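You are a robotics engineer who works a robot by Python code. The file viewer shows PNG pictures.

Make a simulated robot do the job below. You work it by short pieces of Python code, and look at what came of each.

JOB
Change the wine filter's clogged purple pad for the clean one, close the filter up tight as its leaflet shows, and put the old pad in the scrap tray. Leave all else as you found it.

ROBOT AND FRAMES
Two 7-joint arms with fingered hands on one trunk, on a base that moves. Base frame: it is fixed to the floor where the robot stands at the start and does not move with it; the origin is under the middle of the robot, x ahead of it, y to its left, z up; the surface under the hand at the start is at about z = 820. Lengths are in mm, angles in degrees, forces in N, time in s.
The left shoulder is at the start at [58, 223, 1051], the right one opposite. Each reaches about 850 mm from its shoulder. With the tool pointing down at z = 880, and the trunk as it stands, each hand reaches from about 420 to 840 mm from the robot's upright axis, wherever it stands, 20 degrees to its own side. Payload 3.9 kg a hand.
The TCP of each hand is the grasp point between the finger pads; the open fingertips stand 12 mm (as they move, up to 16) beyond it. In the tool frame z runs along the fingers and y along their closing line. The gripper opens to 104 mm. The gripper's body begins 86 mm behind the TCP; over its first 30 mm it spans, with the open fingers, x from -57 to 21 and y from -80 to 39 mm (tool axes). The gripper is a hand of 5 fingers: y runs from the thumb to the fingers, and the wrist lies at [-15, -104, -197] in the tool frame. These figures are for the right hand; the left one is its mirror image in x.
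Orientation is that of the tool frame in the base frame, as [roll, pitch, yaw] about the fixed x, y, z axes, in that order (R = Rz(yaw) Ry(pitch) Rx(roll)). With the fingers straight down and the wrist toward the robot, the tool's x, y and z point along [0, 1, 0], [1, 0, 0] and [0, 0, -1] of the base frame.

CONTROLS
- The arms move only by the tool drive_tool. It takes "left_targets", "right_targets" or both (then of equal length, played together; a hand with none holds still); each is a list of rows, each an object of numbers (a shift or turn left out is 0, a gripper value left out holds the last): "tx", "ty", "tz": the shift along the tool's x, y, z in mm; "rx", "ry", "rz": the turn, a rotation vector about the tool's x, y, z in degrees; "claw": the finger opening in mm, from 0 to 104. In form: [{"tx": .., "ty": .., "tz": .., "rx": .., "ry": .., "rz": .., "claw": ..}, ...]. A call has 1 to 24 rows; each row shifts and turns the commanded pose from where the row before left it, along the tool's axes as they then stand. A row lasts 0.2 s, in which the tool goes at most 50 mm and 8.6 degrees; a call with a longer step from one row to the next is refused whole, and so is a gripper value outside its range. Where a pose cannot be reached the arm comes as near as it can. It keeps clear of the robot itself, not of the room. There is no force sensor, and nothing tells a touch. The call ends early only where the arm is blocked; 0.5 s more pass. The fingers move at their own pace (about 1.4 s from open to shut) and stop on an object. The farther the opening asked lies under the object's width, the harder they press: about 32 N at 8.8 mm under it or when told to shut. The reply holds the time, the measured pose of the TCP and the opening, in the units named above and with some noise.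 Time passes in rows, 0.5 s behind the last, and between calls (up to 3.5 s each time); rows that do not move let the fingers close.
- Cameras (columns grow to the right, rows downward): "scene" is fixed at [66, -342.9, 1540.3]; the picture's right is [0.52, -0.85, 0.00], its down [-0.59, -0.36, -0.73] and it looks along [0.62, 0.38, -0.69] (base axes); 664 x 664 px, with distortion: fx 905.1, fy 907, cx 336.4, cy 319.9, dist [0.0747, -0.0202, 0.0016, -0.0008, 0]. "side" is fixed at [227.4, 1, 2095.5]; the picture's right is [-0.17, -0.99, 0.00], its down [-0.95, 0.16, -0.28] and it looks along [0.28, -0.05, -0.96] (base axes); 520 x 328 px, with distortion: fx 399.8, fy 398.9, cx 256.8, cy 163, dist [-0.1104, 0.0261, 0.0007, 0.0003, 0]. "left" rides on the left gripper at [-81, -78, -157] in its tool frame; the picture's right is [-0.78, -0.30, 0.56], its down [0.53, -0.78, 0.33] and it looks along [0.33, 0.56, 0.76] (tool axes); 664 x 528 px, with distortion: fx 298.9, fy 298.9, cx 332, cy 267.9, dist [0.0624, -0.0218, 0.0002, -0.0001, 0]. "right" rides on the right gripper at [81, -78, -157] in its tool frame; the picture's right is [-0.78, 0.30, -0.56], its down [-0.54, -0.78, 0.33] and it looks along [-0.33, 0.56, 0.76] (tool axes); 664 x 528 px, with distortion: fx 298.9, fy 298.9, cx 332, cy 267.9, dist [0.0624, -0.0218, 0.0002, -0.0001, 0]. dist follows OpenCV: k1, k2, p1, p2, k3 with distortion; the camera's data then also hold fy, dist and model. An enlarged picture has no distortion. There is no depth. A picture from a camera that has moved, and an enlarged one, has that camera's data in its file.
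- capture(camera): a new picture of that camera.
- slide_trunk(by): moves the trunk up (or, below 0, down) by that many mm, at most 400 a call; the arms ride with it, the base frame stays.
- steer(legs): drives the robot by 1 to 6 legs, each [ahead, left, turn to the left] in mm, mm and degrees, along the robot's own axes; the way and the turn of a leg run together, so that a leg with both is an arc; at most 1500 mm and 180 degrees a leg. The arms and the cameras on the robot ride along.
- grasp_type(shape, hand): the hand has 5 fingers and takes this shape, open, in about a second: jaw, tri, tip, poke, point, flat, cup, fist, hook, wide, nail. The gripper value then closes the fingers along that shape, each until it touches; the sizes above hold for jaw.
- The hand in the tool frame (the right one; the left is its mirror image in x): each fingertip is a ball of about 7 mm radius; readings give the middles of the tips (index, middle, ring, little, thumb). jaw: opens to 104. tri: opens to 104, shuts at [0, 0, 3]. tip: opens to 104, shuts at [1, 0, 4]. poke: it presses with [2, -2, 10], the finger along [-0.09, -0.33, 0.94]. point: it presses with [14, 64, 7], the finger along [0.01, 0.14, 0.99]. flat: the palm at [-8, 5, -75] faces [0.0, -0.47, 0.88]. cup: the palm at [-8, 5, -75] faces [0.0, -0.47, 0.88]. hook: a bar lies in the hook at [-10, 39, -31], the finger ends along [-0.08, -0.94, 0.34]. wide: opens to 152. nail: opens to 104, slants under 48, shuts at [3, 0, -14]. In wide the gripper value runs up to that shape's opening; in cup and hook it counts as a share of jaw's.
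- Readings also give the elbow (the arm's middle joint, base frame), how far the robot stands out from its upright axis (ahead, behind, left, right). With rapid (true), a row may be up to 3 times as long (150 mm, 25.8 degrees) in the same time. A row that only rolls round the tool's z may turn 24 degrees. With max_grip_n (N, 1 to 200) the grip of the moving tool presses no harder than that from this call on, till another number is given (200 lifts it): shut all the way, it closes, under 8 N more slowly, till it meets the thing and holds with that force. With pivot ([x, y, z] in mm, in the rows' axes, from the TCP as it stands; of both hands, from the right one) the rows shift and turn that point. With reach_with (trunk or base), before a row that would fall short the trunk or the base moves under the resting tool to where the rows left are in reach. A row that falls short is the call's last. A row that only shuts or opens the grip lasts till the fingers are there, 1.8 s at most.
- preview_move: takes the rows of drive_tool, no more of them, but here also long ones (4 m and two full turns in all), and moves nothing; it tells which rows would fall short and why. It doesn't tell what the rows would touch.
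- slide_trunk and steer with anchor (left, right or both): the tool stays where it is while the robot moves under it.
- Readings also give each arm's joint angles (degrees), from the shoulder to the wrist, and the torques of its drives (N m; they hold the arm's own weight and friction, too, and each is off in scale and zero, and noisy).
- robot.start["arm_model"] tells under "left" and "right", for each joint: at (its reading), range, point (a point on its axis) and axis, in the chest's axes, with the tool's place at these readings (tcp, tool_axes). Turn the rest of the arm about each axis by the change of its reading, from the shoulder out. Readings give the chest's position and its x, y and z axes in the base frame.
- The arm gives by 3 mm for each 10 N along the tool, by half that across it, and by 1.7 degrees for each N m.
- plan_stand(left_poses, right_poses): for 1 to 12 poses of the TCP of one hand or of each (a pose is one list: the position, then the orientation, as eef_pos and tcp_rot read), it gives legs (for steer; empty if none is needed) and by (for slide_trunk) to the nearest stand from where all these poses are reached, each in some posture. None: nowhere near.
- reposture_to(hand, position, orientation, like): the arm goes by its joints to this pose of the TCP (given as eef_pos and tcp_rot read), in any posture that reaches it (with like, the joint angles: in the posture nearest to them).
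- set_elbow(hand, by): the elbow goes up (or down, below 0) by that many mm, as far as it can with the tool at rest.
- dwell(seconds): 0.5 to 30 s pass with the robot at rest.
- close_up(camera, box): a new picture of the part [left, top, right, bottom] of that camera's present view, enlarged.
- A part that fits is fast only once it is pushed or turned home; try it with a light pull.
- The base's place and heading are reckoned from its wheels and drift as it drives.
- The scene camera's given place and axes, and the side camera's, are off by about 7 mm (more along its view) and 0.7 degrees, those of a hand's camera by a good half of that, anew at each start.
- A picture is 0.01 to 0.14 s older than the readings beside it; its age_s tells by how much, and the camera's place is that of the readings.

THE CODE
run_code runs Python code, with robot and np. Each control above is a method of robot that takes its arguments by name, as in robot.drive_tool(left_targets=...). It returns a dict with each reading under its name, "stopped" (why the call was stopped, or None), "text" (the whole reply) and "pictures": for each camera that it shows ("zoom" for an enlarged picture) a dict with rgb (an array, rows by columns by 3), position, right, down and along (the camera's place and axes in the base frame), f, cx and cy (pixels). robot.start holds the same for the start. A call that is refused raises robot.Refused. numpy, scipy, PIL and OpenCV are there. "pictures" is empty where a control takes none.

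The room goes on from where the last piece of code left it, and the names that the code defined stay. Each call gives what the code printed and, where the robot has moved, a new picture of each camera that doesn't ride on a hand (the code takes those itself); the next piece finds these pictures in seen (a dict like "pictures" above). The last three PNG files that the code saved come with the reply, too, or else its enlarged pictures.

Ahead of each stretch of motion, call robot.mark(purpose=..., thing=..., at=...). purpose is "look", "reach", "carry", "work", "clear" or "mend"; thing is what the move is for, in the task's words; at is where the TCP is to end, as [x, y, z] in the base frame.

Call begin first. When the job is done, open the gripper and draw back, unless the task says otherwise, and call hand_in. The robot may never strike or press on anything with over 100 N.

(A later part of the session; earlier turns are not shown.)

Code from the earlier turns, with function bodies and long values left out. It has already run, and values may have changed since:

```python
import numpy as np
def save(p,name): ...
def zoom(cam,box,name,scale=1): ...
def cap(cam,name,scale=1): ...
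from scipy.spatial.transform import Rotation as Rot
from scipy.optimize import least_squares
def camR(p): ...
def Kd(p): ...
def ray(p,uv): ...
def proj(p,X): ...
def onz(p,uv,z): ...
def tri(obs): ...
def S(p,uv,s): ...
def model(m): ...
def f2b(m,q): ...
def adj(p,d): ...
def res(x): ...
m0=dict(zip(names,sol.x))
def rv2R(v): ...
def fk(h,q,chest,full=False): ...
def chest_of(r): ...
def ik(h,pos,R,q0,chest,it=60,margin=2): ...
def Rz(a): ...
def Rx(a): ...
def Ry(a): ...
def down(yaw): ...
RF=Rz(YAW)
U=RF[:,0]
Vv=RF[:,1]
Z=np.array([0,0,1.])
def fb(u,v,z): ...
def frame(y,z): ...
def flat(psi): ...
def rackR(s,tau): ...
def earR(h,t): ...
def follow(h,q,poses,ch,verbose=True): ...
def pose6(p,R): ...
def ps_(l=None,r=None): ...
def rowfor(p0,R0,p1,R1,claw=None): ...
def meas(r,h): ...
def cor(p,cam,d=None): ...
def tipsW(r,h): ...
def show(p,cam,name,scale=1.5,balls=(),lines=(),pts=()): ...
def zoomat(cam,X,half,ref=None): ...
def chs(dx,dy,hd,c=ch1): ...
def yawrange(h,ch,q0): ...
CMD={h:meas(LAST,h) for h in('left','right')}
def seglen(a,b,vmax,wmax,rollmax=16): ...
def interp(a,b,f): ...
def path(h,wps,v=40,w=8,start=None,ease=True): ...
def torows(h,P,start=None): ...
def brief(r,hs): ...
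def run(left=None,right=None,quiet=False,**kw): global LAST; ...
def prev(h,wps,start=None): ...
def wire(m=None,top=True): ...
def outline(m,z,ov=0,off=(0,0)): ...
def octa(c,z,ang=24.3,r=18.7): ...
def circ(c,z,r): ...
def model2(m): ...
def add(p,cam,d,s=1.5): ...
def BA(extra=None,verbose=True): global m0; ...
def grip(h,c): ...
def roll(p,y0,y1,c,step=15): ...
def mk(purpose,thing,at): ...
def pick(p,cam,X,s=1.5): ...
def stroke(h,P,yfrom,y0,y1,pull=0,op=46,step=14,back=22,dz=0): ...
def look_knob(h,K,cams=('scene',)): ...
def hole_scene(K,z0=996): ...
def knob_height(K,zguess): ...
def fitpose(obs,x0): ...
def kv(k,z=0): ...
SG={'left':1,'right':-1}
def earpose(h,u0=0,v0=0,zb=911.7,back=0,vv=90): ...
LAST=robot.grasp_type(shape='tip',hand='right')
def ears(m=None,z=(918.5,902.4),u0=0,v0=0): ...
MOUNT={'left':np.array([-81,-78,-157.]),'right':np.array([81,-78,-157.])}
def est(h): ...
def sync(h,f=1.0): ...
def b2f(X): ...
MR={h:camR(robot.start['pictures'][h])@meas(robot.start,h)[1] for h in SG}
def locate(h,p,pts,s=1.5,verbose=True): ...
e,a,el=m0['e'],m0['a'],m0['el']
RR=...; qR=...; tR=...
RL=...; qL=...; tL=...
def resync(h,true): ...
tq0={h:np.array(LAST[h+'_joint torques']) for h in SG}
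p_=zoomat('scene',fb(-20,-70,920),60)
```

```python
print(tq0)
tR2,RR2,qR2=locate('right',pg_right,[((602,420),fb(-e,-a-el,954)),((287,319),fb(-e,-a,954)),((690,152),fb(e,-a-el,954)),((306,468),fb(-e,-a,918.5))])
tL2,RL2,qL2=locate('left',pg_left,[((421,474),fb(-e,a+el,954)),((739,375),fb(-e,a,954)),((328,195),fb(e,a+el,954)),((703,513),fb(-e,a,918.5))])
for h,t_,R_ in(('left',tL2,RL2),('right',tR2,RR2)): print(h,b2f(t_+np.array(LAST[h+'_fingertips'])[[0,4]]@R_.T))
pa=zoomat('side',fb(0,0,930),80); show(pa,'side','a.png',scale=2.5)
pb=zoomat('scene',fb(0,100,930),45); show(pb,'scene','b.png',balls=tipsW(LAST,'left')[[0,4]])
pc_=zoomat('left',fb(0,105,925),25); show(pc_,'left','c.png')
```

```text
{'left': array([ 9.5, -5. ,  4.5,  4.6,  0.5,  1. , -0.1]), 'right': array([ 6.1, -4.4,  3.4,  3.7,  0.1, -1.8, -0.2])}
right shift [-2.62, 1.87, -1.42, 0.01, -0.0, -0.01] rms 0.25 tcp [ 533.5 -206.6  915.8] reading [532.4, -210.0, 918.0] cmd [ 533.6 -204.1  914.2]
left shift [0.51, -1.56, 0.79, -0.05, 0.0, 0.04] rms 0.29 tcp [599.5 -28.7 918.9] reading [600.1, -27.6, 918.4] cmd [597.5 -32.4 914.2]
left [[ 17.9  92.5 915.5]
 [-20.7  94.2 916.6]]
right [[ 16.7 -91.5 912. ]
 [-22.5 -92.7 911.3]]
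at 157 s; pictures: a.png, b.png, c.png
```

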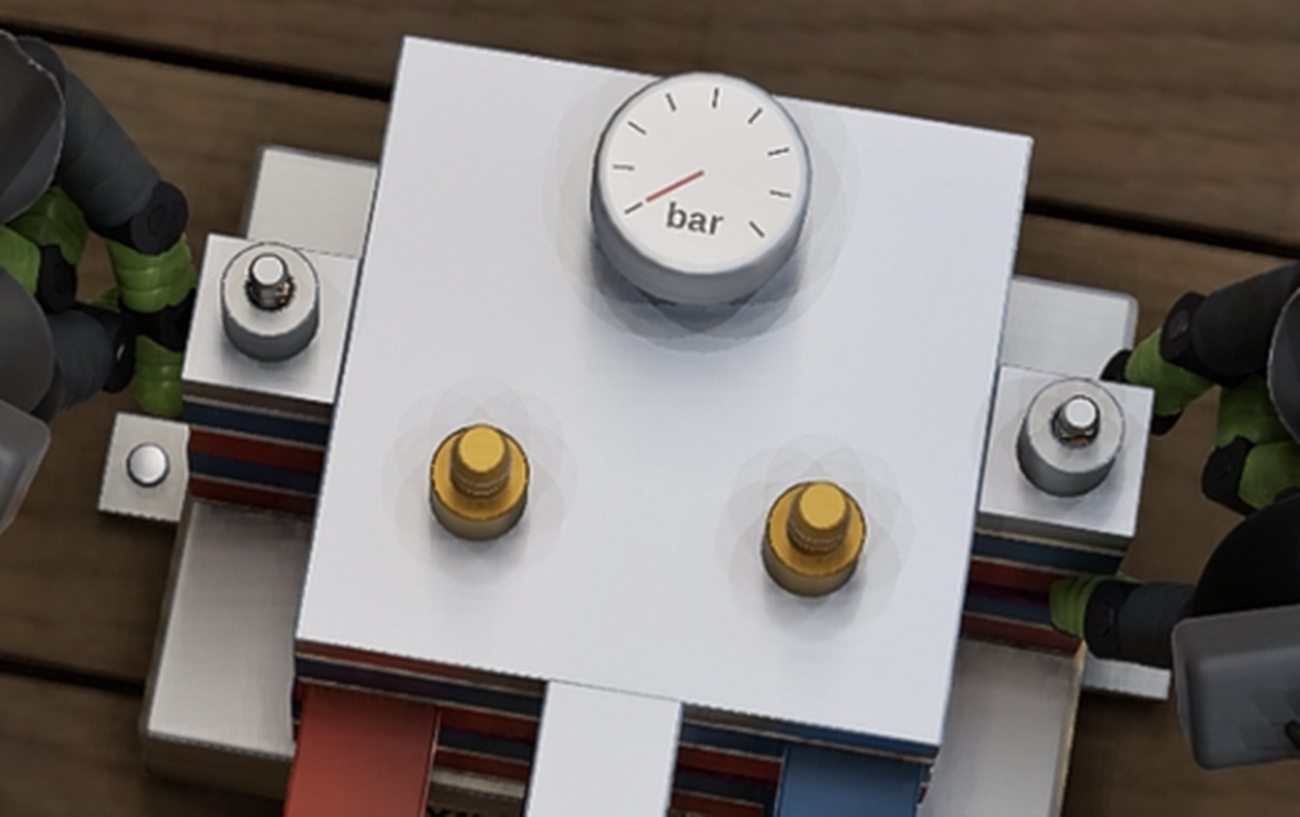

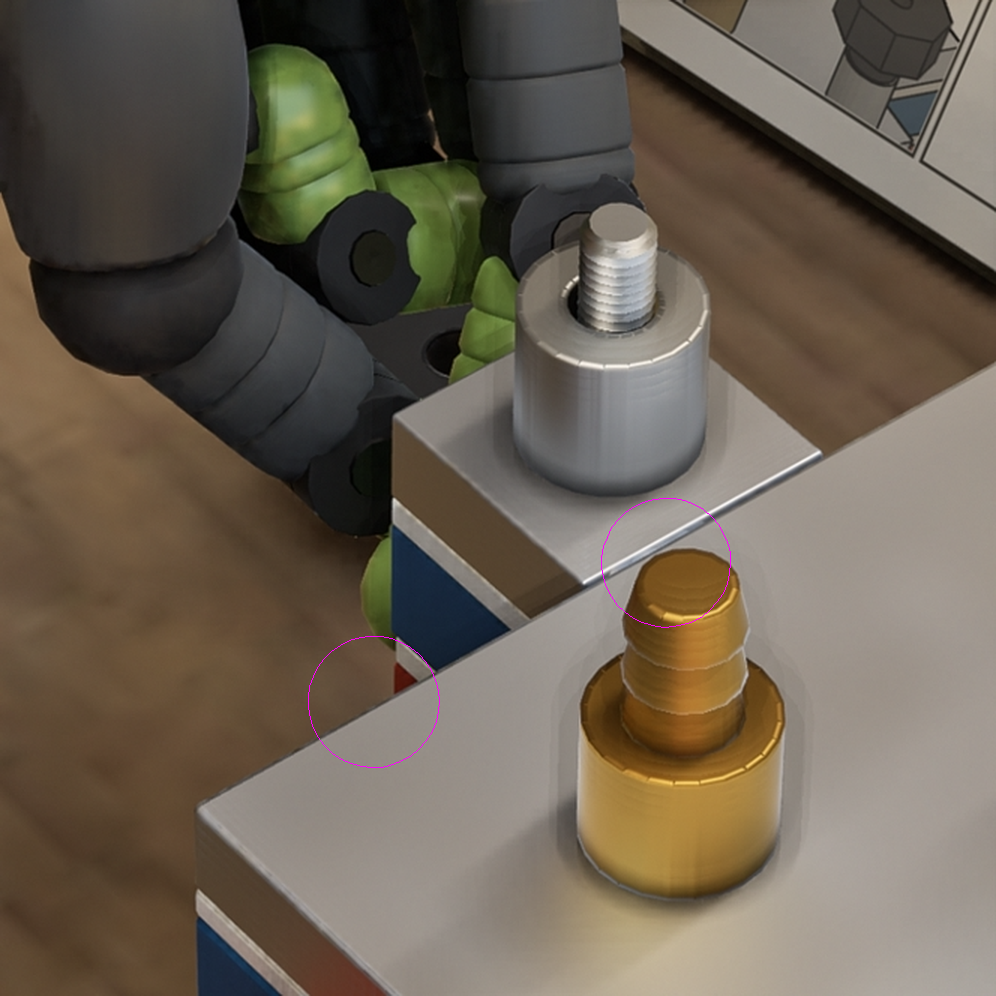

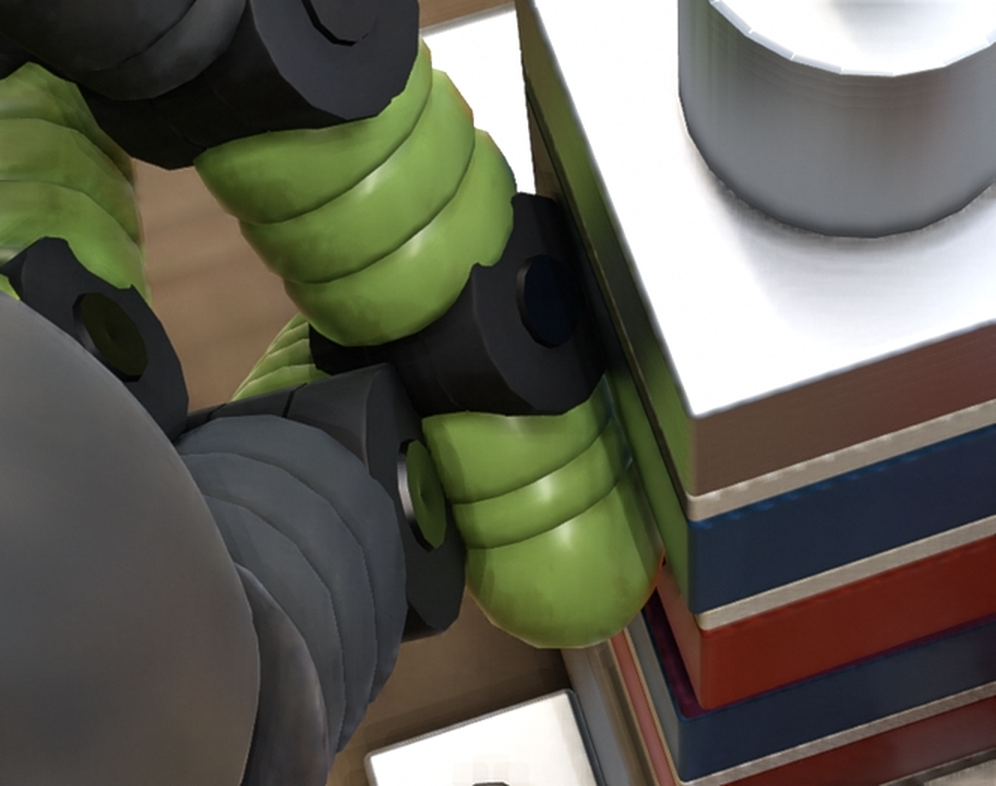

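```python
mk('mend','regrip the ears of the red plate nearer the rods',earpose('right',vv=81)[0])
run(left=[earpose('left',vv=97,back=6)+(0,),earpose('left',vv=100,back=8)+(20,),earpose('left',vv=100,back=8)+(50,),earpose('left',vv=100,back=8)+(50,)],
    right=[earpose('right',vv=91,back=2)+(0,),earpose('right',vv=91,back=2)+(20,),earpose('right',vv=91,back=2)+(50,),earpose('right',vv=91,back=2)+(50,)])
print(LAST['left_fingertips'],LAST['right_fingertips'])
for h,nm in(('left','a'),('right','b')):
    p_=zoomat(h,fb(0,SG[h]*95,925),45); show(p_,h,nm+'.png',lines=[wire()]); globals()['pe_'+h]=p_
psd=zoomat('side',fb(0,0,930),90); show(psd,'side','c.png',scale=2.5,lines=[wire()])
```

```text
left t 159.8 pos [602.7 -17.7 920.1] err [ 0.2  1.4 -0.9] rot err [-0.1 -0.  -0. ] grip 50.6 q [  87.   37. -103.   98.   73.  -28.   61.]
right t 159.8 pos [ 531.6 -206.8  914.4] err [-1.3 -0.8 -1.5] rot err [-0.2 -0.  -0.1] grip 50.7 q [  90.   66. -114.  132. -158.   52.  -55.]
[[-0.3, 32.1, 3.5], [9.5, -3.2, -47.3], [25.0, -6.7, -55.2], [35.8, -7.9, -61.8], [-0.5, -32.4, 3.4]] [[0.2, 33.6, 4.0], [-9.0, -4.4, -46.8], [-25.1, -7.0, -56.4], [-37.3, -8.3, -61.8], [0.0, -33.4, 3.1]]
at 160 s; pictures: scene, side, a.png, b.png, c.png
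```

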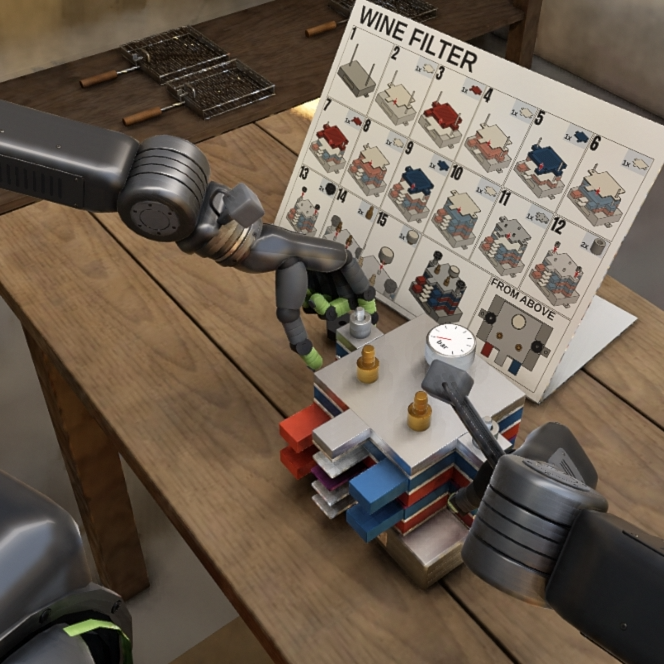

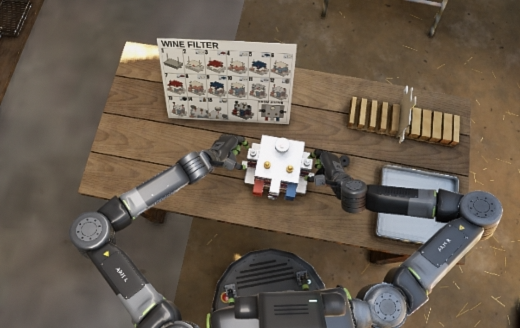

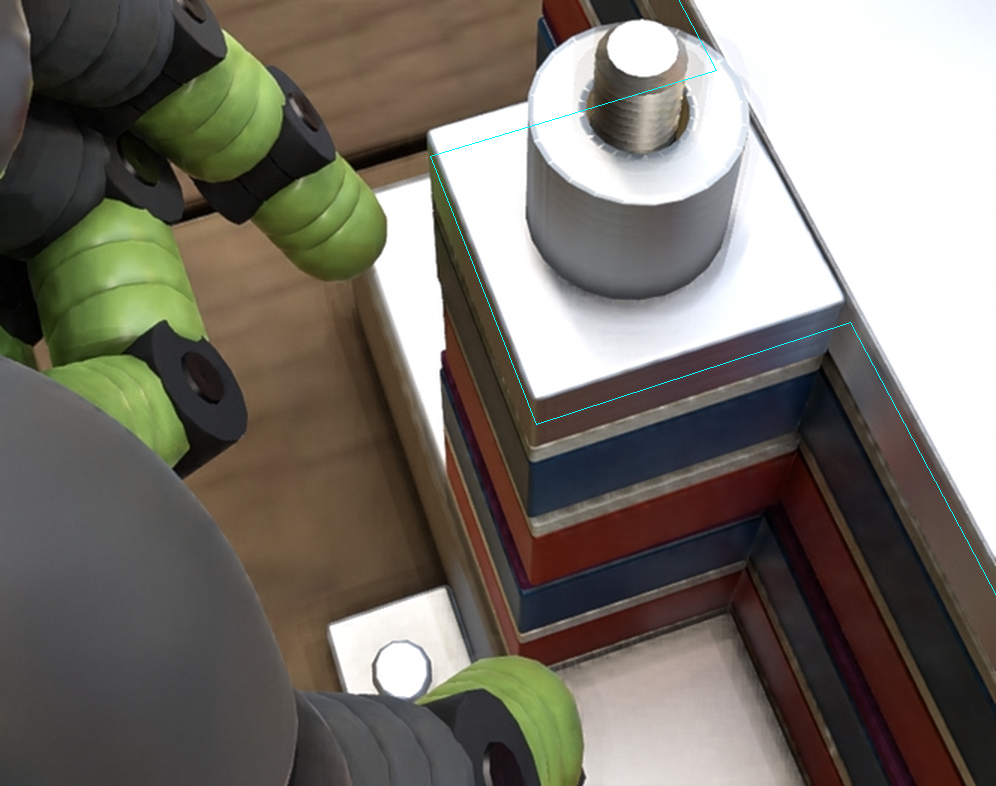

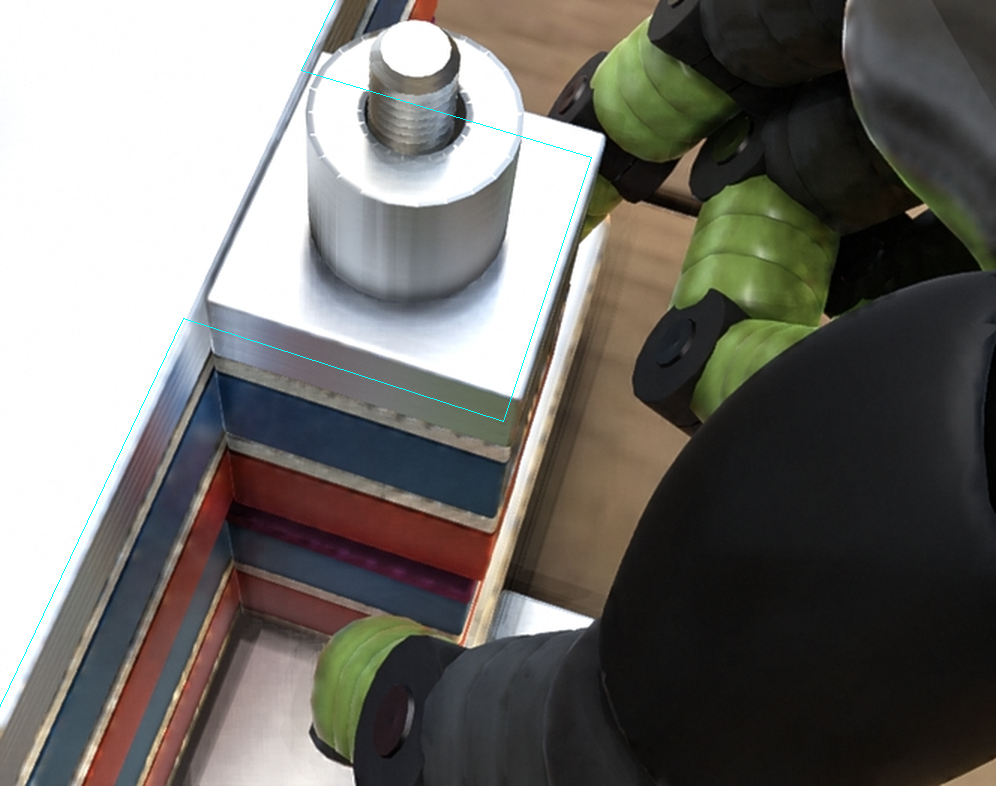

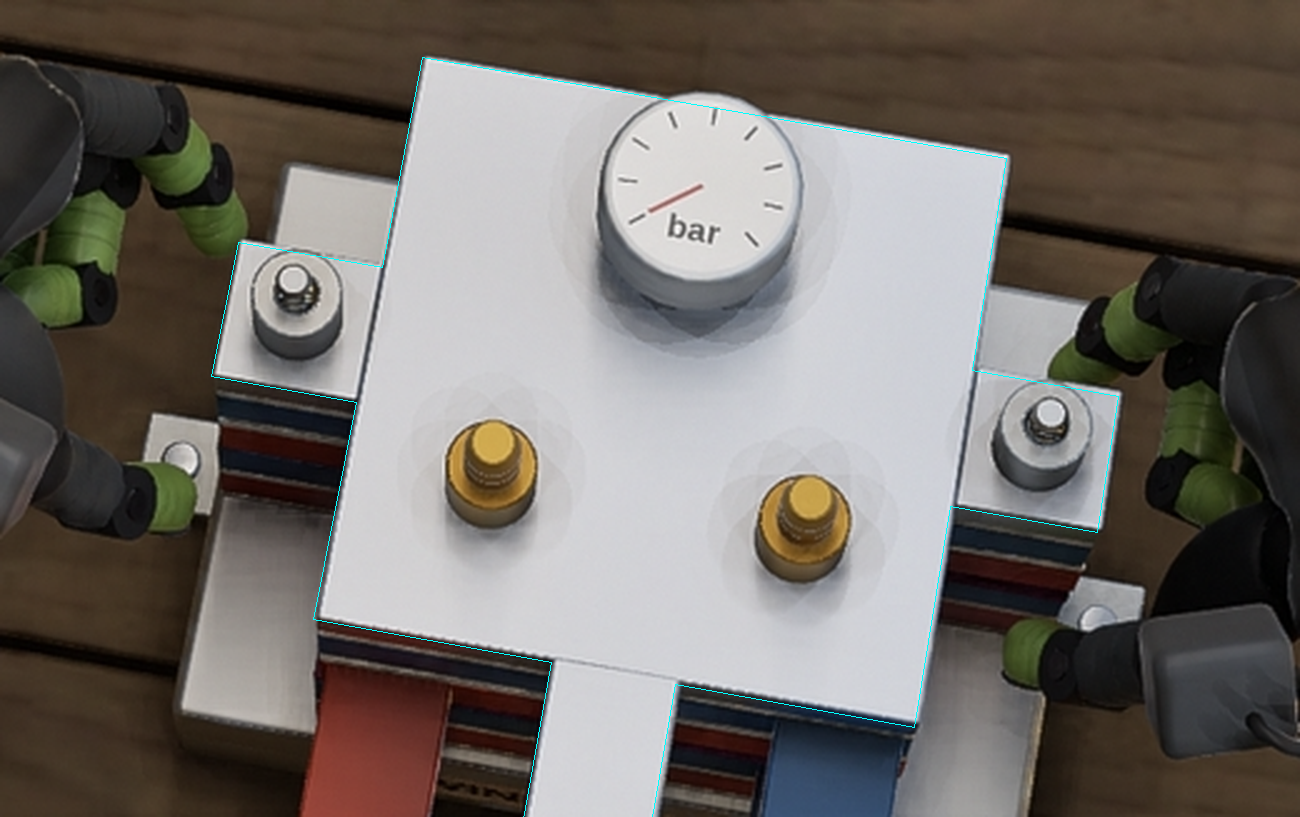

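```python
zr_=983.6
tL,RL,qL=locate('left',pe_left,[((641,48),fb(0,81.8,zr_)),((401,670),fb(0,111.6,825.6)),((732,609),fb(-e,a,863)),((522,590),fb(-e,a+el,898.8)),((520,640),fb(-e,a+el,879.1))])
tR,RR,qR=locate('right',pe_right,[((415,49),fb(0,-81.8,zr_)),((240,612),fb(-e,-a,863)),((230,523),fb(-e,-a,898.8)),((236,570),fb(-e,-a,879.1))])
for n,q_,uv in(('L outer',qL,(535,537)),('L root',qL,(799,449))): print(n,b2f(onz(*S(cor(q_,'left'),uv,1.5),918.5)))
for n,q_,uv in(('R outer',qR,(496,532)),('R root',qR,(228,448))): print(n,b2f(onz(*S(cor(q_,'right'),uv,1.5),918.5)))
```

```text
left shift [-1.25, -0.05, -1.51, -0.07, -0.01, 0.07] rms 0.41 tcp [601.6 -17.8 919.2] reading [602.7, -17.7, 920.1] cmd [602.5 -19.1 921. ]
right shift [-0.46, 0.66, -0.7, 0.08, -0.02, -0.01] rms 0.33 tcp [ 533.3 -204.5  914.3] reading [531.6, -206.8, 914.4] cmd [ 532.9 -206.   915.9]
L outer [-15.9  96.1 918.5]
L root [-15.8  64.3 918.5]
R outer [-13.7 -98.1 918.5]
R root [-14.1 -66.2 918.5]
at 160 s; pictures: none, as the robot has not moved
```

```python
resync('left',(2*tL+meas(LAST,'left')[0])/3); resync('right',(2*tR+meas(LAST,'right')[0])/3)
TILT=36
GL=earpose('left',0,-1.1,911.2,vv=80.5); GR=earpose('right',1.6,-1.1,911.2,vv=80.5)
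run(left=path('left',[GL+(44,8)])+[GL+(42,),GL+(0,)],right=path('right',[GR+(44,5)])+[GR+(42,),GR+(0,)],max_grip_n=12)
print(LAST['left_fingertips'],LAST['right_fingertips'],LAST['left_joint torques'],LAST['right_joint torques'])
for h,nm in(('left','a'),('right','b')):
    p_=zoomat(h,fb(0,SG[h]*90,925),45); show(p_,h,nm+'.png'); globals()['pg_'+h]=p_
psd=zoomat('side',fb(0,0,930),90); show(psd,'side','c.png',scale=2.5)
```

```text
left t 162.7 pos [595.1 -42.7 916.1] err [ 1.2 -0.5  2.5] rot err [ 0.1  0.2 -0.1] grip 28.0 q [  84.   35. -102.   98.   71.  -26.   64.]
right t 162.7 pos [ 538.2 -197.3  915.2] err [ 0.2 -0.4  1.6] rot err [-0.4  0.1 -0.1] grip 27.1 q [  88.   65. -113.  130. -162.   49.  -50.]
[[0.1, 19.3, 3.6], [9.0, -4.2, -51.3], [23.5, -6.9, -61.0], [35.9, -7.0, -66.9], [0.1, -22.0, 3.0]] [[-0.3, 19.0, 3.4], [-7.8, -2.9, -57.8], [-25.2, -6.3, -64.3], [-37.1, -6.1, -69.6], [-0.4, -22.5, 3.9]] [15.06, 0.27, 8.87, 0.76, -0.42, 1.01, 0.02] [9.27, 0.13, 5.11, 2.37, -0.53, -0.38, -0.17]
at 163 s; pictures: scene, side, a.png, b.png, c.png
```

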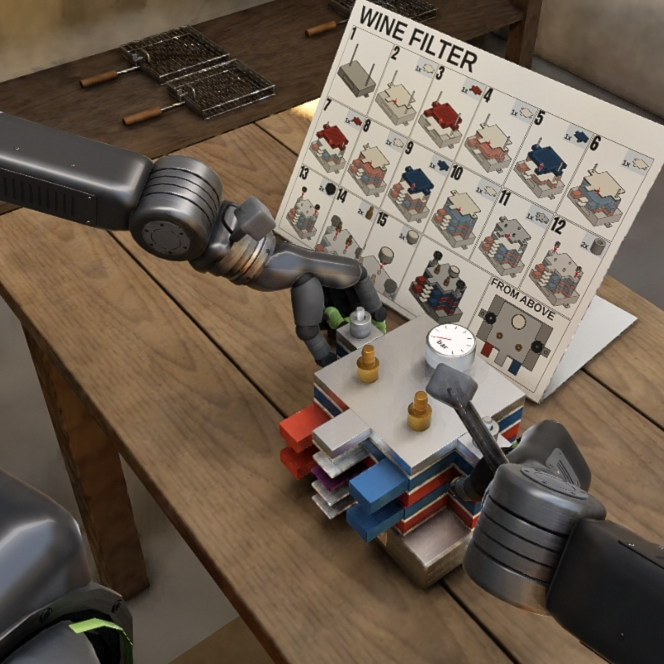

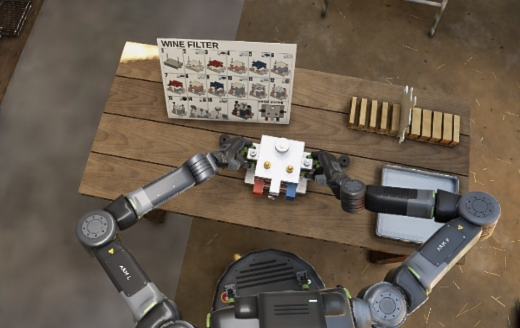

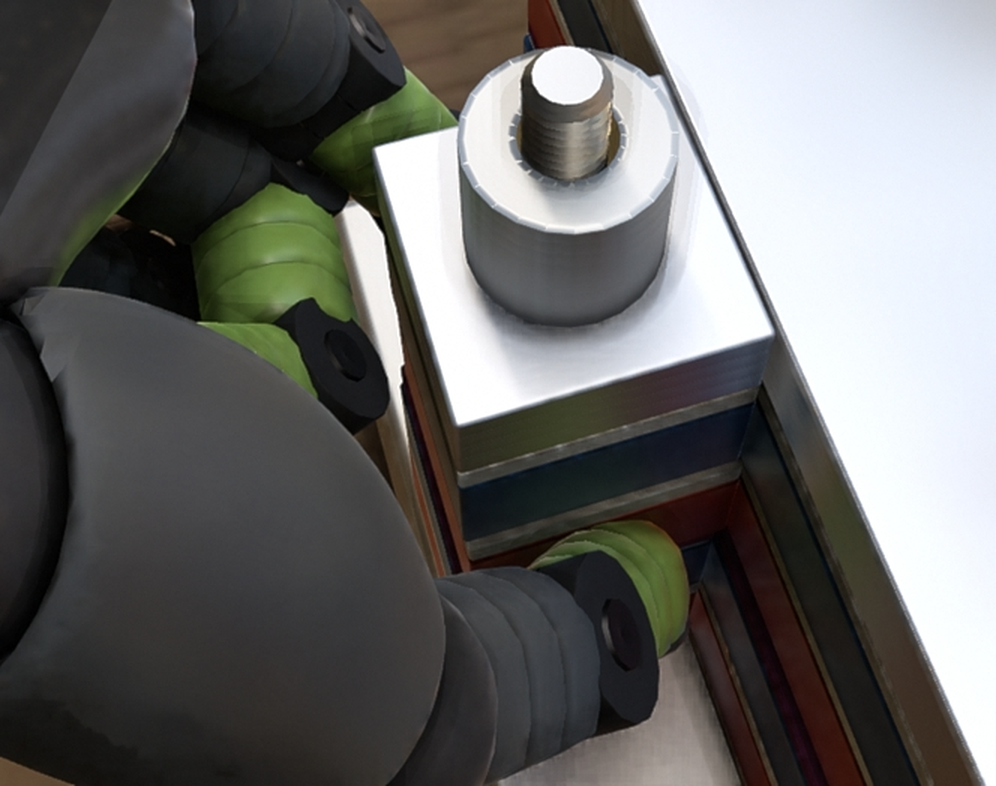

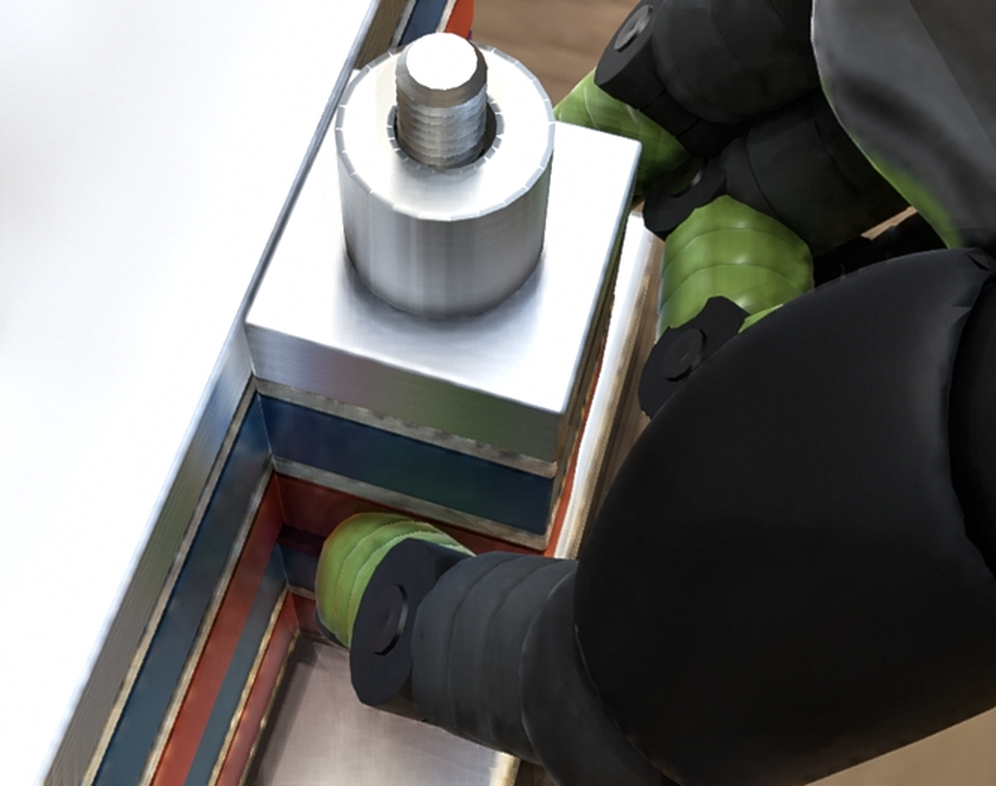

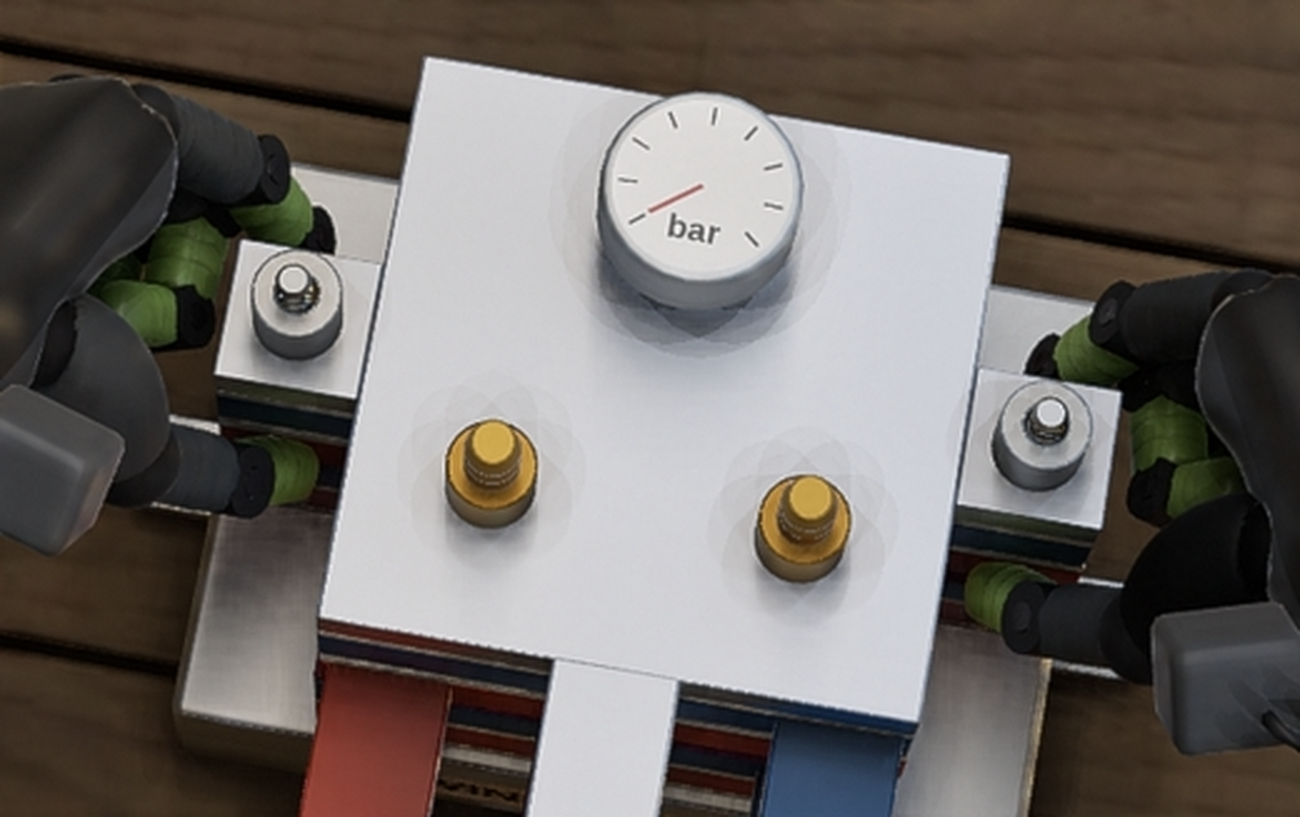

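```python
def both(dlist,v,claw=0):
    """the same shifts (from the present aim) for both hands"""
    return {h:path(h,[(CMD[h][0]+np.array(d,float),CMD[h][1],claw,vv) for d,vv in zip(dlist,v)]) for h in SG}
G0={h:(CMD[h][0].copy(),CMD[h][1].copy()) for h in SG}
mk('carry','pack of plates above the purple pad, up off the rods',CMD['right'][0]+[0,0,95])
run(**both([[0,0,12]],[3]))
print(LAST['left_fingertips'],LAST['right_fingertips'],LAST['left_joint torques'],LAST['right_joint torques'])
for h,nm in(('left','a'),('right','b')):
    p_=zoomat(h,fb(0,SG[h]*90,935),45); show(p_,h,nm+'.png'); globals()['pg_'+h]=p_
p_=zoomat('scene',fb(-40,-20,930),95); show(p_,'scene','c.png')
```

```text
left t 164.2 pos [595.4 -43.7 928.2] err [ 1.5 -1.5  2.6] rot err [ 0.1  0.2 -0.1] grip 27.2 q [  86.   35. -101.   99.   72.  -27.   64.]
right t 164.2 pos [ 536.5 -198.3  925.1] err [-1.5 -1.4 -0.5] rot err [-0.4  0.1 -0.2] grip 26.5 q [  89.   66. -112.  132. -159.   50.  -52.]
[[0.1, 19.3, 3.6], [8.0, -1.9, -58.5], [24.1, -5.2, -65.9], [37.9, -5.4, -71.7], [1.4, -22.1, 3.1]] [[-0.3, 19.0, 3.4], [-8.0, -3.6, -58.9], [-24.7, -5.2, -64.8], [-38.1, -5.1, -70.9], [-0.4, -22.5, 3.9]] [19.04, 0.13, 12.2, 0.9, -0.3, 2.24, 0.23] [12.24, 1.42, 7.26, 2.39, -1.28, -0.23, 0.05]
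at 164 s; pictures: scene, side, a.png, b.png, c.png
```

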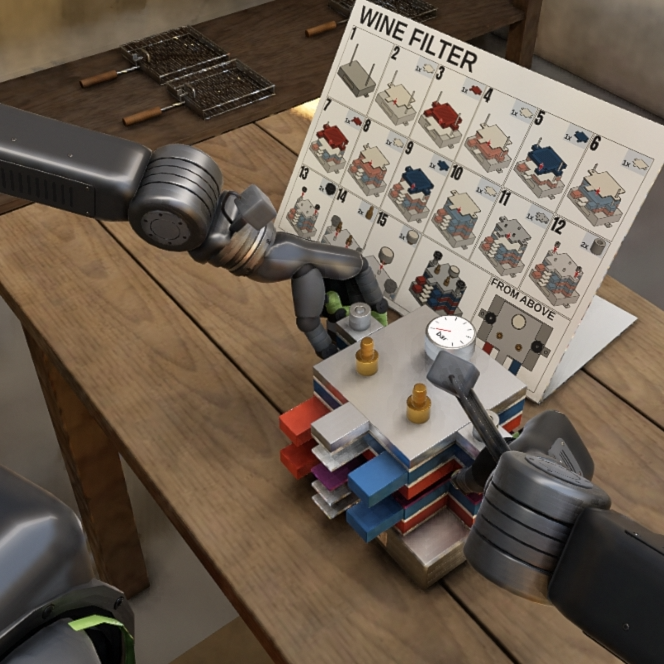

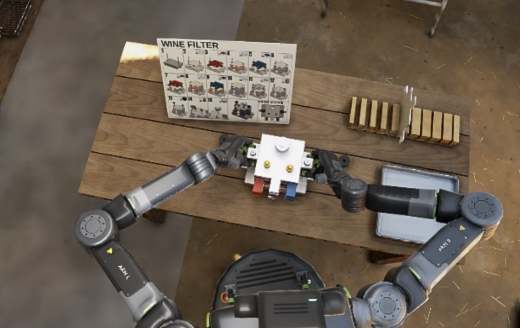

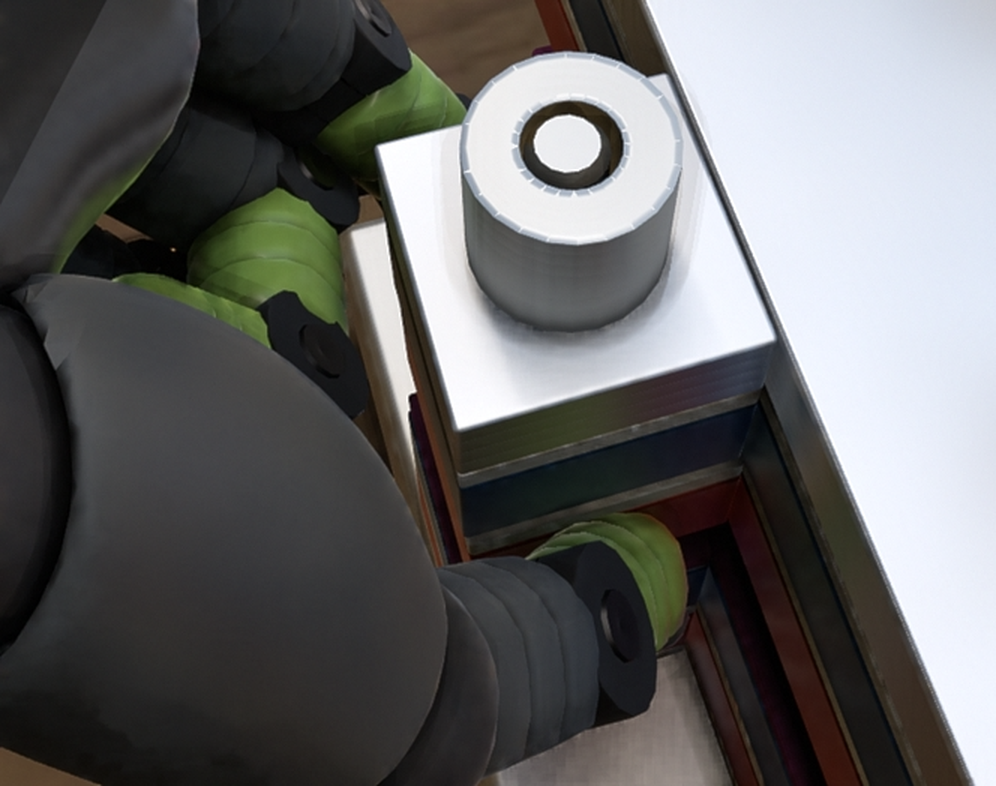

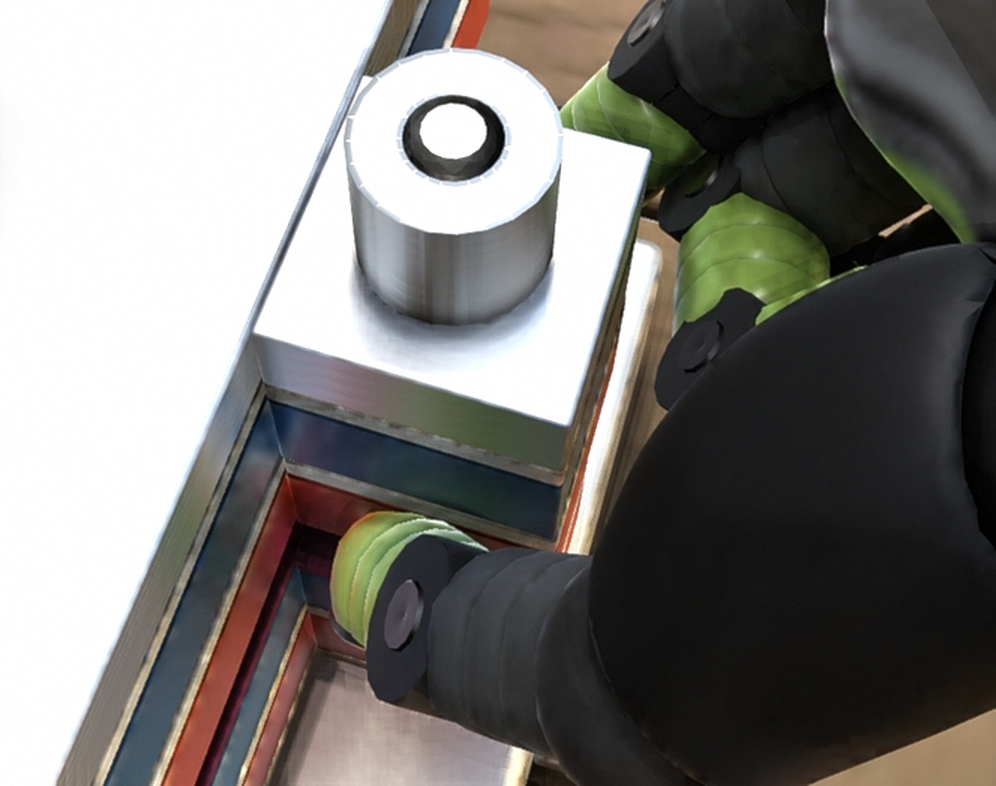

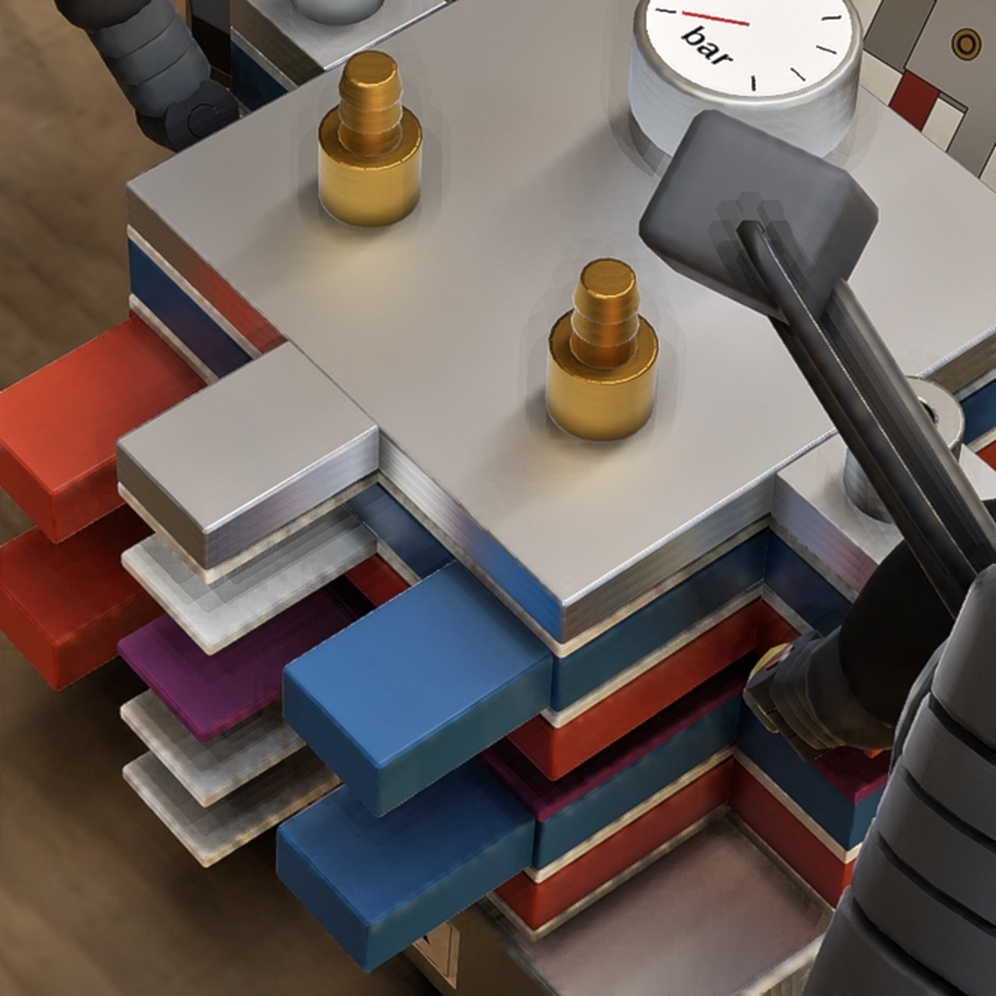

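```python
def both_abs(dl,v,base=None,claw=0):
    base=base or G0
    return {h:path(h,[(base[h][0]+np.array(d,float),base[h][1],claw,vv) for d,vv in zip(dl,v)]) for h in SG}
def dfz(u,v,z): return u*U+v*Vv+z*Z
run(**both_abs([dfz(0,0,20),dfz(0,0,96)],[8,11]))
p_=zoomat('scene',fb(-20,0,990),110); show(p_,'scene','c.png')
for h,nm in(('left','a'),('right','b')):
    p_=zoomat(h,fb(0,SG[h]*90,1020),45); show(p_,h,nm+'.png')
```

```text
left t 166.2 pos [ 594.7  -42.7 1010.4] err [ 0.8 -0.5  0.8] rot err [ 0.1  0.2 -0.1] grip 27.2 q [ 95.  37. -99. 102.  82. -34.  62.]
right t 166.2 pos [ 536.7 -197.7 1010.8] err [-1.3 -0.8  1.2] rot err [-0.4  0.1 -0.2] grip 26.5 q [ 103.   69. -108.  136. -138.   54.  -62.]
at 166 s; pictures: scene, side, c.png, a.png, b.png
```

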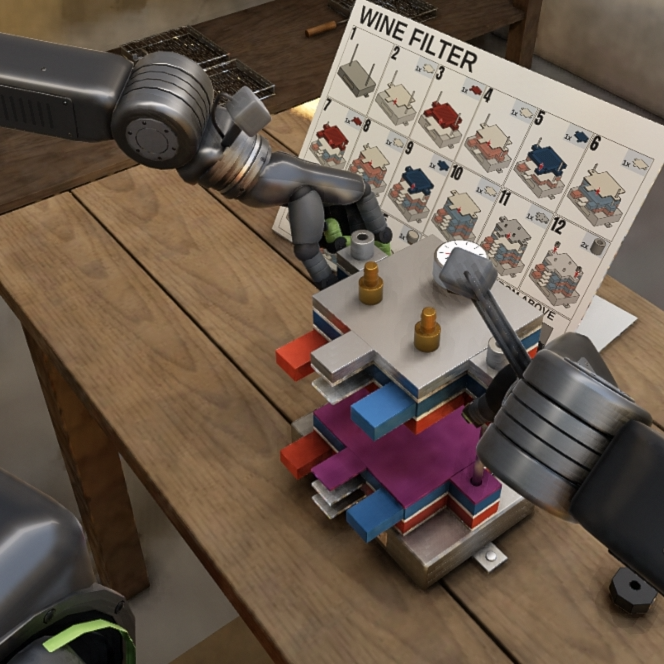

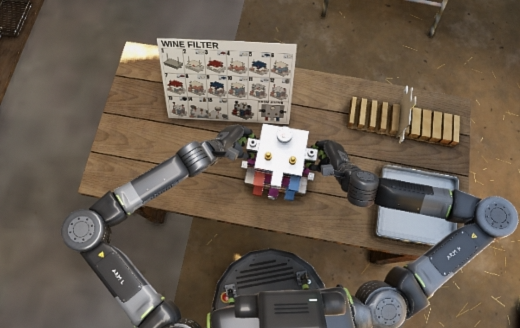

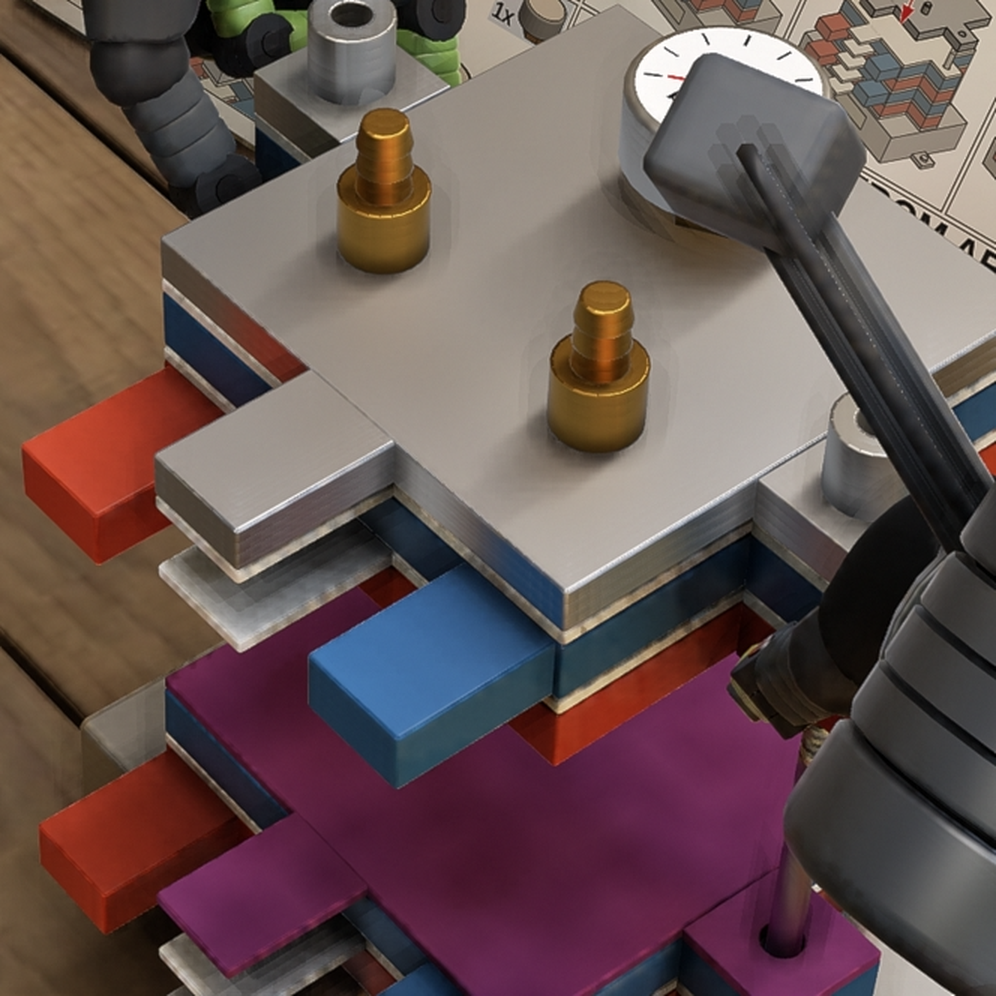

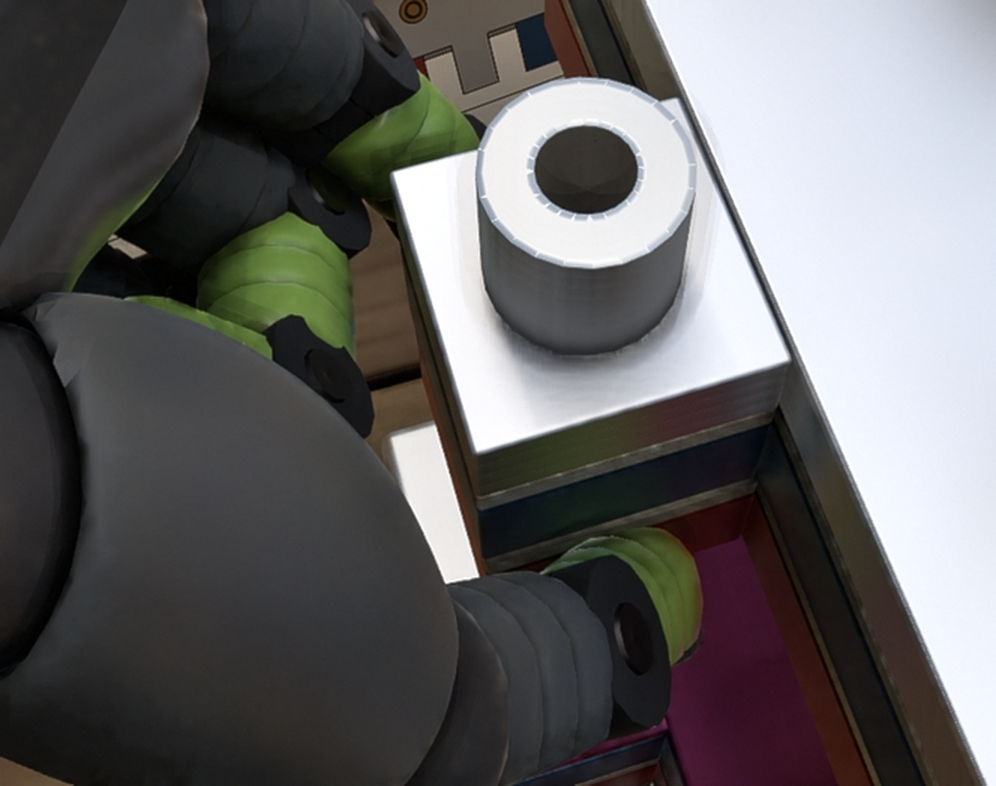

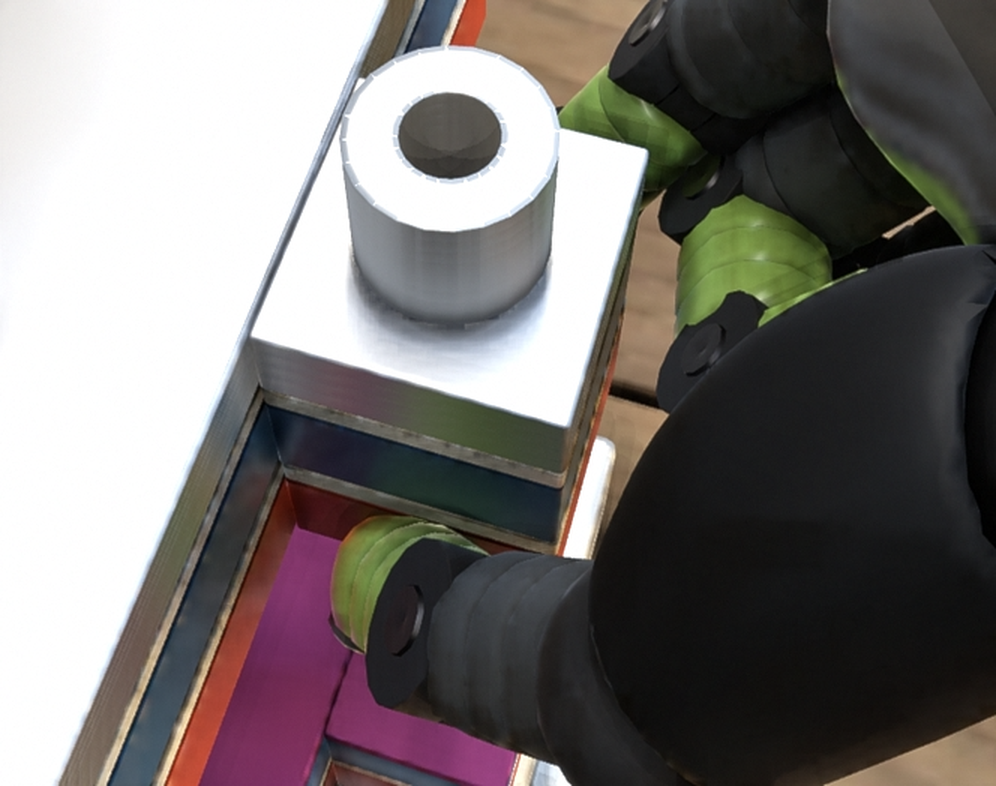

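```python
PU,PV=-70,308
mk('carry','pack of plates, to the table left of the filter',G0['right'][0]+dfz(PU,PV,-84))
run(**both_abs([dfz(-2,8,101),dfz(-6,26,104),dfz(-60,262,104),dfz(-67,294,94),dfz(PU,PV,70),dfz(PU,PV,-56),dfz(PU,PV,-71)],[10,19,27,22,22,22,10]))
p_=zoomat('scene',fb(PU,PV,860),130); show(p_,'scene','c.png',lines=[outline(m0,818.5,50,(PU,PV-1))])
for h,nm in(('left','a'),('right','b')):
    p_=zoomat(h,fb(PU,PV+SG[h]*90,850),45); show(p_,h,nm+'.png')
```

```text
left t 172.0 pos [636.  269.2 845.2] err [ 0.3 -1.7  2.6] rot err [0.  0.1 0.1] grip 27.2 q [ 65.  56. -83.  68. 134. -45. -26.]
right t 172.0 pos [581.3 114.  843.8] err [ 1.5 -2.1  1.2] rot err [-0.4  0.1 -0.1] grip 26.6 q [  80.    4. -113.   94. -158.   67.  -30.]
at 172 s; pictures: scene, side, c.png, a.png, b.png
```

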